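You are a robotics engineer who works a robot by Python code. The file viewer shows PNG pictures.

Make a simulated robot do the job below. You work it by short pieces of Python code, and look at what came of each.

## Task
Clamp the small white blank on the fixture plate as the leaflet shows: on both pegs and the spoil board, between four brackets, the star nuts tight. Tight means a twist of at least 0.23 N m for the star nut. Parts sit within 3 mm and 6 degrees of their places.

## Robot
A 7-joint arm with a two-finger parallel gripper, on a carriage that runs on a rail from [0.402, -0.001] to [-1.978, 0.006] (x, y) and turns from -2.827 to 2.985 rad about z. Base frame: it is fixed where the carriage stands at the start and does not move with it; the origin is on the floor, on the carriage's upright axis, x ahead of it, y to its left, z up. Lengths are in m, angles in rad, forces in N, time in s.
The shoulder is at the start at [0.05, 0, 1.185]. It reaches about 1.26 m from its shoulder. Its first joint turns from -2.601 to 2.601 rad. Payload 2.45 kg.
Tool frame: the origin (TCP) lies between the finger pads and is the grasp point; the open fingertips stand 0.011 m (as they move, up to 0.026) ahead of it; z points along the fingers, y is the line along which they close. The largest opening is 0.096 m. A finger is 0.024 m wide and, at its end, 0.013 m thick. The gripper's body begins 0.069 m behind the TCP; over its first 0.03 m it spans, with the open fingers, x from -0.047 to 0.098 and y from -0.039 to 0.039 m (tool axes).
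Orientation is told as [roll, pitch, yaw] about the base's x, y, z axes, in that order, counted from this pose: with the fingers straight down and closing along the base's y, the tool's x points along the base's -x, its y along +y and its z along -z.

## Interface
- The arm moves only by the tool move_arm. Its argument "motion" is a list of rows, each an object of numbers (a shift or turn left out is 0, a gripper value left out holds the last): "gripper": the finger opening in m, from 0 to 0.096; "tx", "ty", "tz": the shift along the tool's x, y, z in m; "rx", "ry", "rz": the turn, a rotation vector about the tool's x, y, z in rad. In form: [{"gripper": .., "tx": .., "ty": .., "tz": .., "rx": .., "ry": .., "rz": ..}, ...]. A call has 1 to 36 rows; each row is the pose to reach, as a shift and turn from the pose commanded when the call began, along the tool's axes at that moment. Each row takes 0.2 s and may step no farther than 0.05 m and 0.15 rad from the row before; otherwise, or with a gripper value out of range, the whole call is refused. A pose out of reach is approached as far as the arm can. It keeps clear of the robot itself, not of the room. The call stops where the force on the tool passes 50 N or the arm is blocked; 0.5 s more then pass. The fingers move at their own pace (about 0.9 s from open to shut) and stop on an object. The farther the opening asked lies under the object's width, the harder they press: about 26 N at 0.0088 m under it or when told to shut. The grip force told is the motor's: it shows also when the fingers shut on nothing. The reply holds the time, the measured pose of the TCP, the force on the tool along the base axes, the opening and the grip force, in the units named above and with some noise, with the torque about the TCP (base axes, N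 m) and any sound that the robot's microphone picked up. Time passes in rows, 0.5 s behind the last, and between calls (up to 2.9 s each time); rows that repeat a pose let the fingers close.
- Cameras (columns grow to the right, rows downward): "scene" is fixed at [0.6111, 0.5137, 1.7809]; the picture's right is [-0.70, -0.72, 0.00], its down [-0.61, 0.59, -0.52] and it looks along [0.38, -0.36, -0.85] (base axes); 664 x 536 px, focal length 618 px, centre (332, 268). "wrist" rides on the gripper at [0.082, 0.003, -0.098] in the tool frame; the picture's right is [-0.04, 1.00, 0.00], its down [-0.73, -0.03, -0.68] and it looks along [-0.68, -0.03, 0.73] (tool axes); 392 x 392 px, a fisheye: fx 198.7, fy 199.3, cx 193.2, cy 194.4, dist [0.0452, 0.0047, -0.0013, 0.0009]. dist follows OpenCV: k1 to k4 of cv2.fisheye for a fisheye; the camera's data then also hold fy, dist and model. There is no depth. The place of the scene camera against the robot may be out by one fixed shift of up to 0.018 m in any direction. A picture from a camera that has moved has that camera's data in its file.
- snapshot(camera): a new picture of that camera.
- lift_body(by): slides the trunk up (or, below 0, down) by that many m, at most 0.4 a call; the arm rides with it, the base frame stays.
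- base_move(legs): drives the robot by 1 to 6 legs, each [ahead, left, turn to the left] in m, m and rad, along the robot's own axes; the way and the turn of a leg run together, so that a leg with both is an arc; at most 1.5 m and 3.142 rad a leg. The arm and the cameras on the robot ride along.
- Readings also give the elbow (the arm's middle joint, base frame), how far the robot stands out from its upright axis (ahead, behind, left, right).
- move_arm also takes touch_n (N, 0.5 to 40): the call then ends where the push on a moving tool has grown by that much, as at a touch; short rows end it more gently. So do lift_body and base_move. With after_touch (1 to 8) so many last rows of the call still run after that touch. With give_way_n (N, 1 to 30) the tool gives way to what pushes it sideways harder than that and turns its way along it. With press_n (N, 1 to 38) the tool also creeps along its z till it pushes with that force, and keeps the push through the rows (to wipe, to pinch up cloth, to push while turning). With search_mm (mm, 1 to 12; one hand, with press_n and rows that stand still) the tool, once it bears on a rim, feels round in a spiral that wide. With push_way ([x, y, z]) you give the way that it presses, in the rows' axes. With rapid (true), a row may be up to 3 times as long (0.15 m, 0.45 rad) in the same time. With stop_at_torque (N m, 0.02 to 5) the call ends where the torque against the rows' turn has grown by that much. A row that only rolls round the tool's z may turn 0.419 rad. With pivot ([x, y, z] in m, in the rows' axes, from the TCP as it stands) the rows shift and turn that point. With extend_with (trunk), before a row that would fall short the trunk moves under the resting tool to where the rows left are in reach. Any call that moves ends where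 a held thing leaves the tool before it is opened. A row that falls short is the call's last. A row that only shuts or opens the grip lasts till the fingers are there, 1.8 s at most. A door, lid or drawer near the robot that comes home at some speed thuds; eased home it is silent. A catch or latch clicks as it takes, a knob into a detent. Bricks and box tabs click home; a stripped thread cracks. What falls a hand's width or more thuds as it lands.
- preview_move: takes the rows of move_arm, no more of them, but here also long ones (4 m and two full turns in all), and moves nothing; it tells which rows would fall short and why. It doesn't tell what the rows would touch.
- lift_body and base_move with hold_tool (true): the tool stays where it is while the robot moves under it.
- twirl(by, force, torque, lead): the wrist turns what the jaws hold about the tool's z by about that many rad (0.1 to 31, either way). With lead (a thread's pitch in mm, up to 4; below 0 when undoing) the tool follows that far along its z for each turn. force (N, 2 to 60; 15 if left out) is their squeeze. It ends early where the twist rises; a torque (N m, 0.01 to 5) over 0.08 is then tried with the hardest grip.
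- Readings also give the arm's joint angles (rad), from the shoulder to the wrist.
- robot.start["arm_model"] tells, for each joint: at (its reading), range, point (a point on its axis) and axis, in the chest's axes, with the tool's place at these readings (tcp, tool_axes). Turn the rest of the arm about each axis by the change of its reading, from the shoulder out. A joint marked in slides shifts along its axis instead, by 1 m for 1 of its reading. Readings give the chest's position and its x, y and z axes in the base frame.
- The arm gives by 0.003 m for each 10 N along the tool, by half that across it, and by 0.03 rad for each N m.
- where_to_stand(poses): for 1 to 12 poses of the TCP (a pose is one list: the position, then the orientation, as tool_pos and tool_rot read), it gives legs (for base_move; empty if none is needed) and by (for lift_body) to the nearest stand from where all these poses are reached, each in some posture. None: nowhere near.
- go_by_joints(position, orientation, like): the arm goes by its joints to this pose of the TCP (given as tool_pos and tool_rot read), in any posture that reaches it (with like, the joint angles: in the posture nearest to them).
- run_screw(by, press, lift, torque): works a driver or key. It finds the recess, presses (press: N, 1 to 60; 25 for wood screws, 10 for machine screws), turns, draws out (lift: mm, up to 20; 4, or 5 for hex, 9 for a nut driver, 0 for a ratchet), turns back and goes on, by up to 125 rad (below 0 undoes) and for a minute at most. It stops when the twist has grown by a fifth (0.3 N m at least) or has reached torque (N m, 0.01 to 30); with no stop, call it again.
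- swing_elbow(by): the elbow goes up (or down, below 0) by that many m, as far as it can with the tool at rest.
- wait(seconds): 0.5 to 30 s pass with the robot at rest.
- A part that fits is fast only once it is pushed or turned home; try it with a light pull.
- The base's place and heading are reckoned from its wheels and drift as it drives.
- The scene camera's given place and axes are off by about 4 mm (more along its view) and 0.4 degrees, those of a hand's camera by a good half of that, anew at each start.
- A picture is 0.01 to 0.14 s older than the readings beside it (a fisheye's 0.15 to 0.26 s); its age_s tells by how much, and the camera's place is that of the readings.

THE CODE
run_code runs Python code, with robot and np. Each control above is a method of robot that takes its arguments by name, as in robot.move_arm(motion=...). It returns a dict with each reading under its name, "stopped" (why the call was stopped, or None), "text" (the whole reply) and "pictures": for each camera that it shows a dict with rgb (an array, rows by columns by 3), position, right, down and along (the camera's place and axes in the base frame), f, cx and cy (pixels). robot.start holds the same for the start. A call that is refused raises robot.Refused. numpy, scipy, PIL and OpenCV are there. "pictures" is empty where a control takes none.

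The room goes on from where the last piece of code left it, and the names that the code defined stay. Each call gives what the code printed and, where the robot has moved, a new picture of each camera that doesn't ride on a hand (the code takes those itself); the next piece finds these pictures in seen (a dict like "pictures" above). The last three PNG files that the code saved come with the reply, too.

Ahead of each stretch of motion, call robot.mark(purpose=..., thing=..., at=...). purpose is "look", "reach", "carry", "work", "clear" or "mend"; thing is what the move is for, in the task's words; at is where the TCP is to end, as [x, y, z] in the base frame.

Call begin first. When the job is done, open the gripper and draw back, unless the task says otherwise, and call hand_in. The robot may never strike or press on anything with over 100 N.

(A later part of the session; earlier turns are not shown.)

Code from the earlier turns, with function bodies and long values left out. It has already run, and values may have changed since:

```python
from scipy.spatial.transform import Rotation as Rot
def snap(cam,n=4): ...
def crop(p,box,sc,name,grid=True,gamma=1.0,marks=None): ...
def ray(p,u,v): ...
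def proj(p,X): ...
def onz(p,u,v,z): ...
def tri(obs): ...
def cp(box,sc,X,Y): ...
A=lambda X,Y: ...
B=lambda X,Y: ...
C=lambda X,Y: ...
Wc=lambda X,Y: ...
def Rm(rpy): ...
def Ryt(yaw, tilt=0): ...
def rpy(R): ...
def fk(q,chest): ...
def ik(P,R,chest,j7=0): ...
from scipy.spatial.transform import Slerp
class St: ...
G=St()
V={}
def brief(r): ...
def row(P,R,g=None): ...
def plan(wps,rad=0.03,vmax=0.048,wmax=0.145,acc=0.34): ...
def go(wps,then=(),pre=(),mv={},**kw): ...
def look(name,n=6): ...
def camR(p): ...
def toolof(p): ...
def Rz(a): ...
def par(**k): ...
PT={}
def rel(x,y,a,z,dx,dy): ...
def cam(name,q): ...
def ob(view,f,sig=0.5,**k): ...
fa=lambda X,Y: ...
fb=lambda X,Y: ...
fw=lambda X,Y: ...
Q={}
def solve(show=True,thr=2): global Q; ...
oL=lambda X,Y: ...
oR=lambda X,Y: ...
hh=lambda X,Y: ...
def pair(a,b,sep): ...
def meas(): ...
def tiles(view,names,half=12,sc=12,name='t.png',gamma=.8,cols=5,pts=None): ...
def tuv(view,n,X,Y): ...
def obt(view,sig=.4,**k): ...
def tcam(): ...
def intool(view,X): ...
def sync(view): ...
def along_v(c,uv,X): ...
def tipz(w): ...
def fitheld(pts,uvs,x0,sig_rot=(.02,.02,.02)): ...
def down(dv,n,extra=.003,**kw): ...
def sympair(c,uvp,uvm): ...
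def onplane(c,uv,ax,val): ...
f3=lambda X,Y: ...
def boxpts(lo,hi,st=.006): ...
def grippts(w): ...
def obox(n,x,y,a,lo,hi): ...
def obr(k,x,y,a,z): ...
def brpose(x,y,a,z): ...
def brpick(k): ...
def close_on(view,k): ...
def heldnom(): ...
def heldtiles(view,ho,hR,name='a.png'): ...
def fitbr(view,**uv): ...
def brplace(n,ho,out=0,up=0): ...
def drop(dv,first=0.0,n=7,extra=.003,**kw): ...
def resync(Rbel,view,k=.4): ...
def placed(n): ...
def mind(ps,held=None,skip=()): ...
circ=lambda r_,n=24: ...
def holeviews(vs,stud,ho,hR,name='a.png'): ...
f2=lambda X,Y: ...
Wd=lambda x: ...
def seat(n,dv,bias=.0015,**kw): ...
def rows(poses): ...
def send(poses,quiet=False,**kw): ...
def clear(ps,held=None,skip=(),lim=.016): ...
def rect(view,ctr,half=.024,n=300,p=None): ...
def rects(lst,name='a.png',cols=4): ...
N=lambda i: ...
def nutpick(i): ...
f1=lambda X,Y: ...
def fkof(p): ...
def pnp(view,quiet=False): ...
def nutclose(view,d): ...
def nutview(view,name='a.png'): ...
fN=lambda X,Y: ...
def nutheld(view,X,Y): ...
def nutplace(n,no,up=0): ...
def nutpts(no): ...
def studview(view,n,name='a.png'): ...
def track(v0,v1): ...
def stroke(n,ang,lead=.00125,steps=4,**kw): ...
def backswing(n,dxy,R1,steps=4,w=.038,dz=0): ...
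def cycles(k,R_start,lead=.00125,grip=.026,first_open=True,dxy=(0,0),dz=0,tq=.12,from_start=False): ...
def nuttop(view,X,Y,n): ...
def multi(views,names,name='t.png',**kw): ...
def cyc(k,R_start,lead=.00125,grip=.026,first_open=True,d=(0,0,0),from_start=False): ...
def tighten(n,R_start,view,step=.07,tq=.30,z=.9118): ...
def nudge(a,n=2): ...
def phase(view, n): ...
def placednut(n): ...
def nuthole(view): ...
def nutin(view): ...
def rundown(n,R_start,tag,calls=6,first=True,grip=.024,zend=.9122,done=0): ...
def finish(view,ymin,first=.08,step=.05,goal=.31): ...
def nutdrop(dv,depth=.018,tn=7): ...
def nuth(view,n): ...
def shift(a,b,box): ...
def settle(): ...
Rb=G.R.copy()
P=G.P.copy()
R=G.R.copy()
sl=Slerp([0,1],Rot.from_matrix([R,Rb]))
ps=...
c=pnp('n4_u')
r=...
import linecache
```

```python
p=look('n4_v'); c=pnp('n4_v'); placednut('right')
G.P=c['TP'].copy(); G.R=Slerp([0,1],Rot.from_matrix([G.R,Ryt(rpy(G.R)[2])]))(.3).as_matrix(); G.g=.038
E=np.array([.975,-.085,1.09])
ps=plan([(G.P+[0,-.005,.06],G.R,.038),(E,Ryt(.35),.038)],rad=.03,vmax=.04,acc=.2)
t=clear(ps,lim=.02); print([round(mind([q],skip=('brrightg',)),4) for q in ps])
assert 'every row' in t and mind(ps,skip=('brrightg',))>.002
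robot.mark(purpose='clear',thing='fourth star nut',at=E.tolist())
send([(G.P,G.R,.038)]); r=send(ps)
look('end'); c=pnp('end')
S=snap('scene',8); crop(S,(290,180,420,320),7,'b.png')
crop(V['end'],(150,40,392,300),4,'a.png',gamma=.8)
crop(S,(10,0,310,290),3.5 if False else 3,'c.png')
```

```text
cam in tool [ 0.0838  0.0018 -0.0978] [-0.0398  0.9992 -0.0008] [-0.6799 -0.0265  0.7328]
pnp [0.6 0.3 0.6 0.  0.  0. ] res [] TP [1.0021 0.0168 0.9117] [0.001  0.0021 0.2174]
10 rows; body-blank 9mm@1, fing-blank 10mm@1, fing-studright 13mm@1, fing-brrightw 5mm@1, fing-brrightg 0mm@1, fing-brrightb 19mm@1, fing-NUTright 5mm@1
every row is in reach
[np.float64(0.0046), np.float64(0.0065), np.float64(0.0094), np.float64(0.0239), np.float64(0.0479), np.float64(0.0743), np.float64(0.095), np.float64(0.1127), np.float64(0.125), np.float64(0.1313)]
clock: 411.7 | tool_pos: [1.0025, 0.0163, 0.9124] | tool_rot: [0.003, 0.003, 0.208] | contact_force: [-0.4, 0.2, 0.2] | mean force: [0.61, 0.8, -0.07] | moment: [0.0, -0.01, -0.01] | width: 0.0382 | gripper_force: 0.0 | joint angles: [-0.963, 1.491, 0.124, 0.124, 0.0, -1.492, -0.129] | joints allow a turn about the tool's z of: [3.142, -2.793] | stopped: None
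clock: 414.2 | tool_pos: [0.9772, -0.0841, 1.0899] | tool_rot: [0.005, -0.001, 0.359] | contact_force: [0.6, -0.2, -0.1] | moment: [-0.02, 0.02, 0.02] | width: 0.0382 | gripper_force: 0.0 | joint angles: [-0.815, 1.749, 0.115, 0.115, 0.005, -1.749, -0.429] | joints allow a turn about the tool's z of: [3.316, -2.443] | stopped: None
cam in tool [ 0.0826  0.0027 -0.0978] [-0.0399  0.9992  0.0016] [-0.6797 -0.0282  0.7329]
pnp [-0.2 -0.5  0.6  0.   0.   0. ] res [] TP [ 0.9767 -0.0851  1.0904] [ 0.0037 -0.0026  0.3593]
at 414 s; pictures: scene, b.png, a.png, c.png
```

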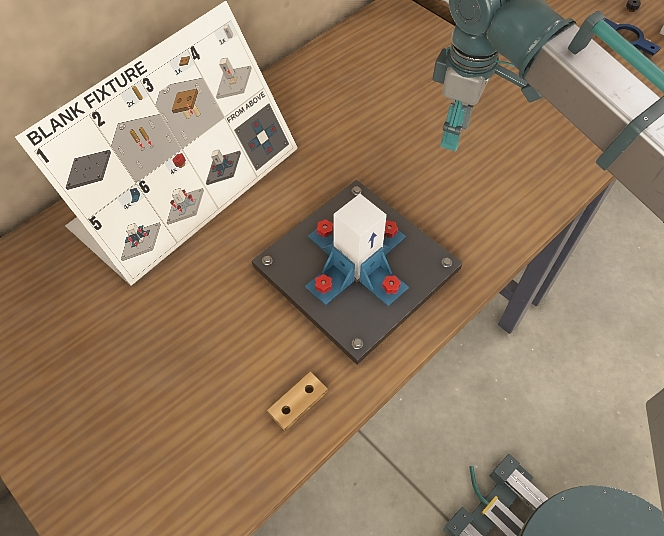

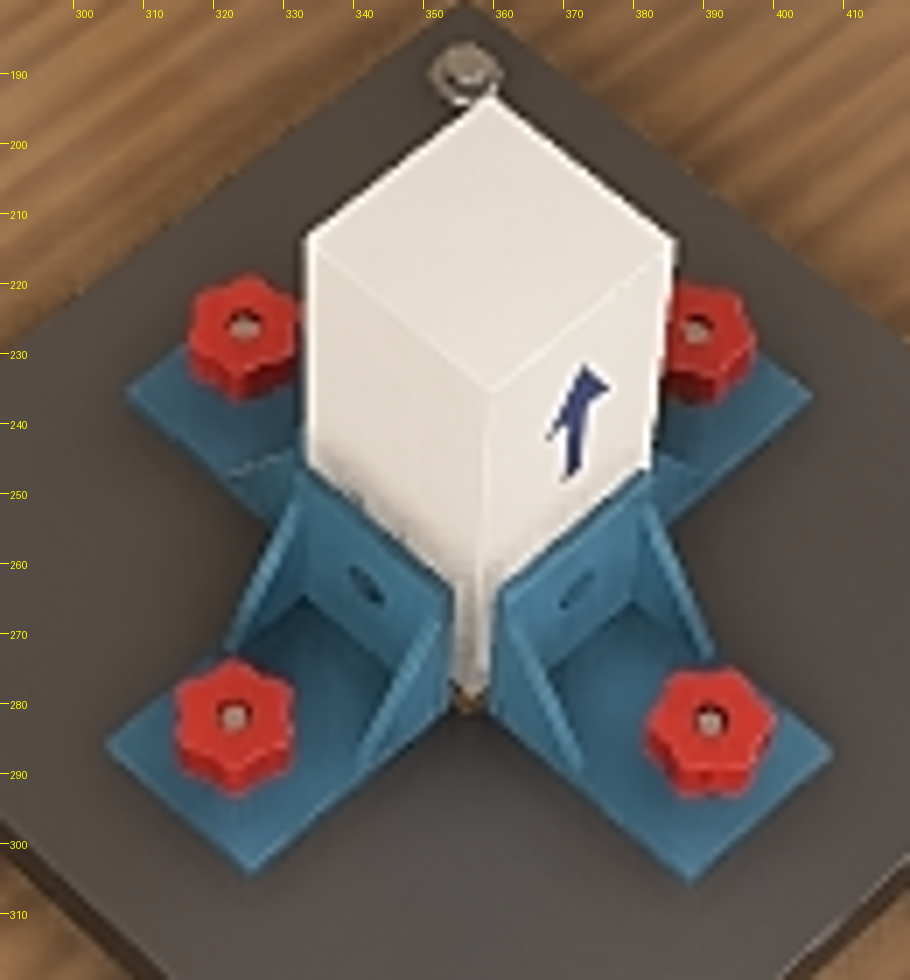

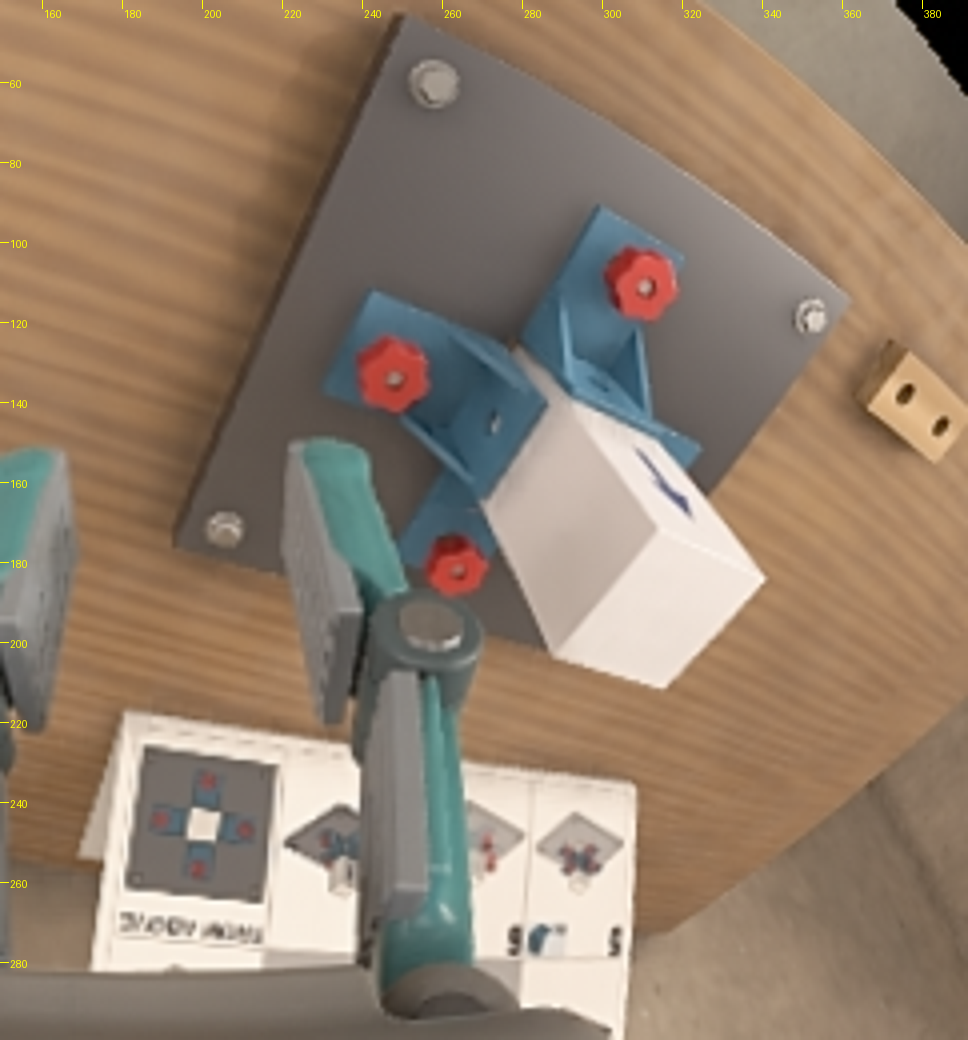

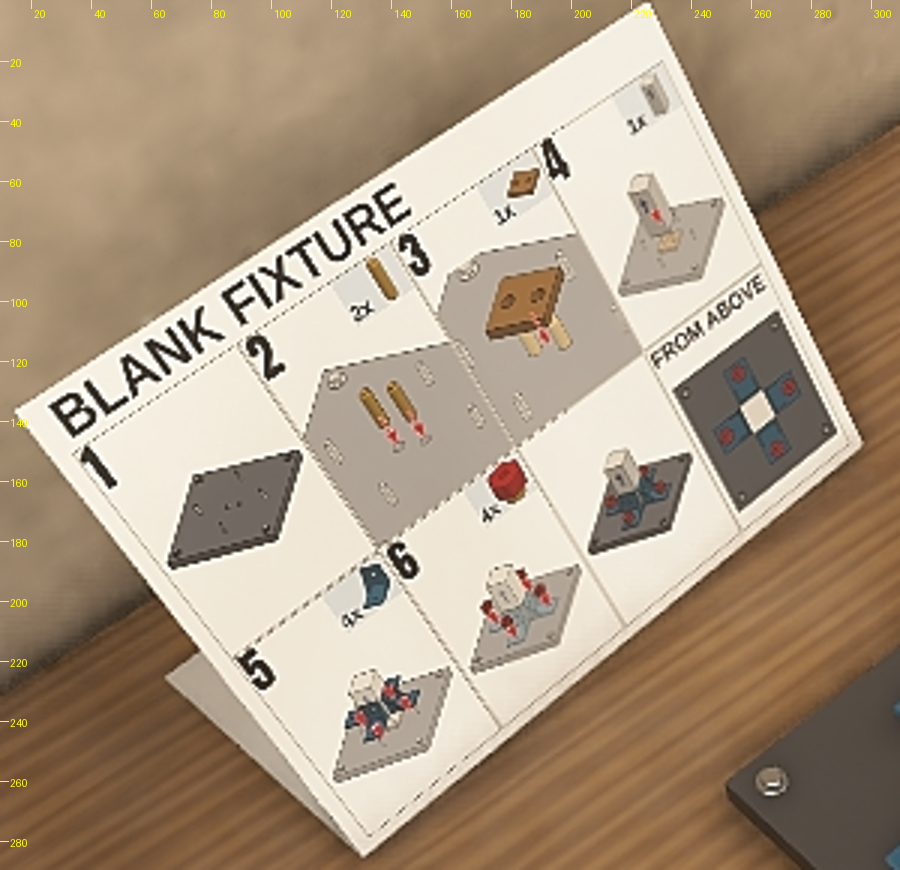

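```python
C=(PT['st_far'](Q)+PT['st_near'](Q))/2; Rp=Rz(Q['pa']); pts=[]
for sx in(-1,1):
    for sy in(-1,1): pts.append(np.r_[C[:2],1.0085]+Rp@[.029*sx,.029*sy,0])
for n,a in [('far',0),('left',np.pi/2),('near',np.pi),('right',-np.pi/2)]:
    s=PT['st_'+n](Q); pts.append(s)
    for sy in(-1,1):
        pts.append(np.r_[s[:2],.8749]+Rp@Rz(a)@[.018,.025*sy,0]); pts.append(np.r_[s[:2],.925]+Rp@Rz(a)@[-.048,.025*sy,0])
pts=np.array(pts)
crop(S,(295,185,420,312),8,'b.png',marks=proj(cam(S,Q),pts))
crop(V['end'],(220,80,350,220),7,'a.png',gamma=.8,marks=proj(cam('end',Q),pts))
```

```text
at 414 s; pictures: b.png, a.png
```

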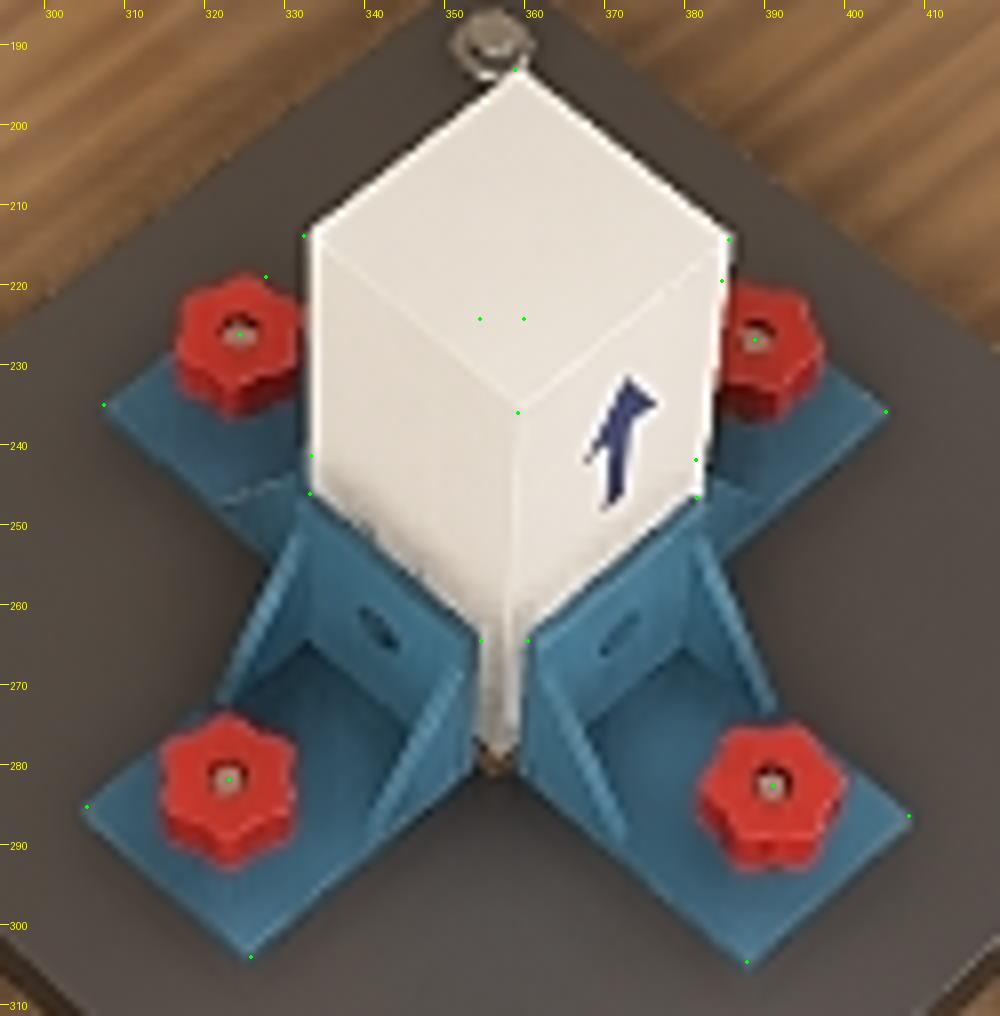

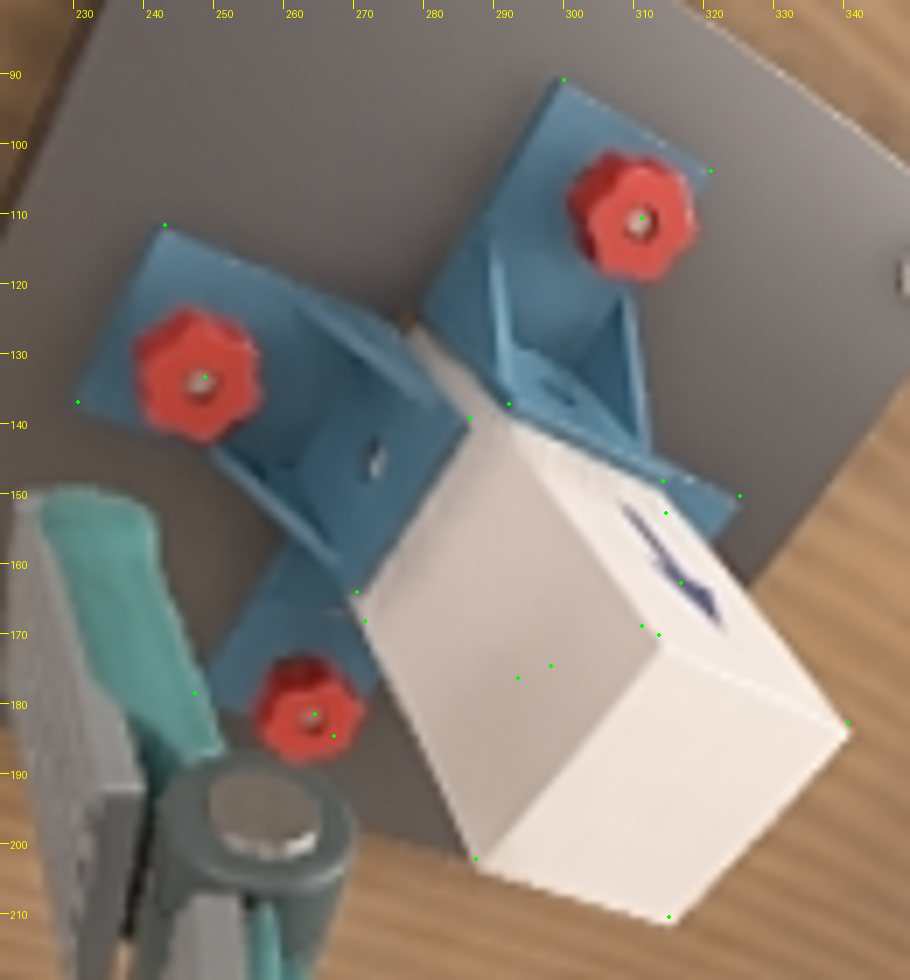

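Request:
hand_in()

```text
Handed in.
```

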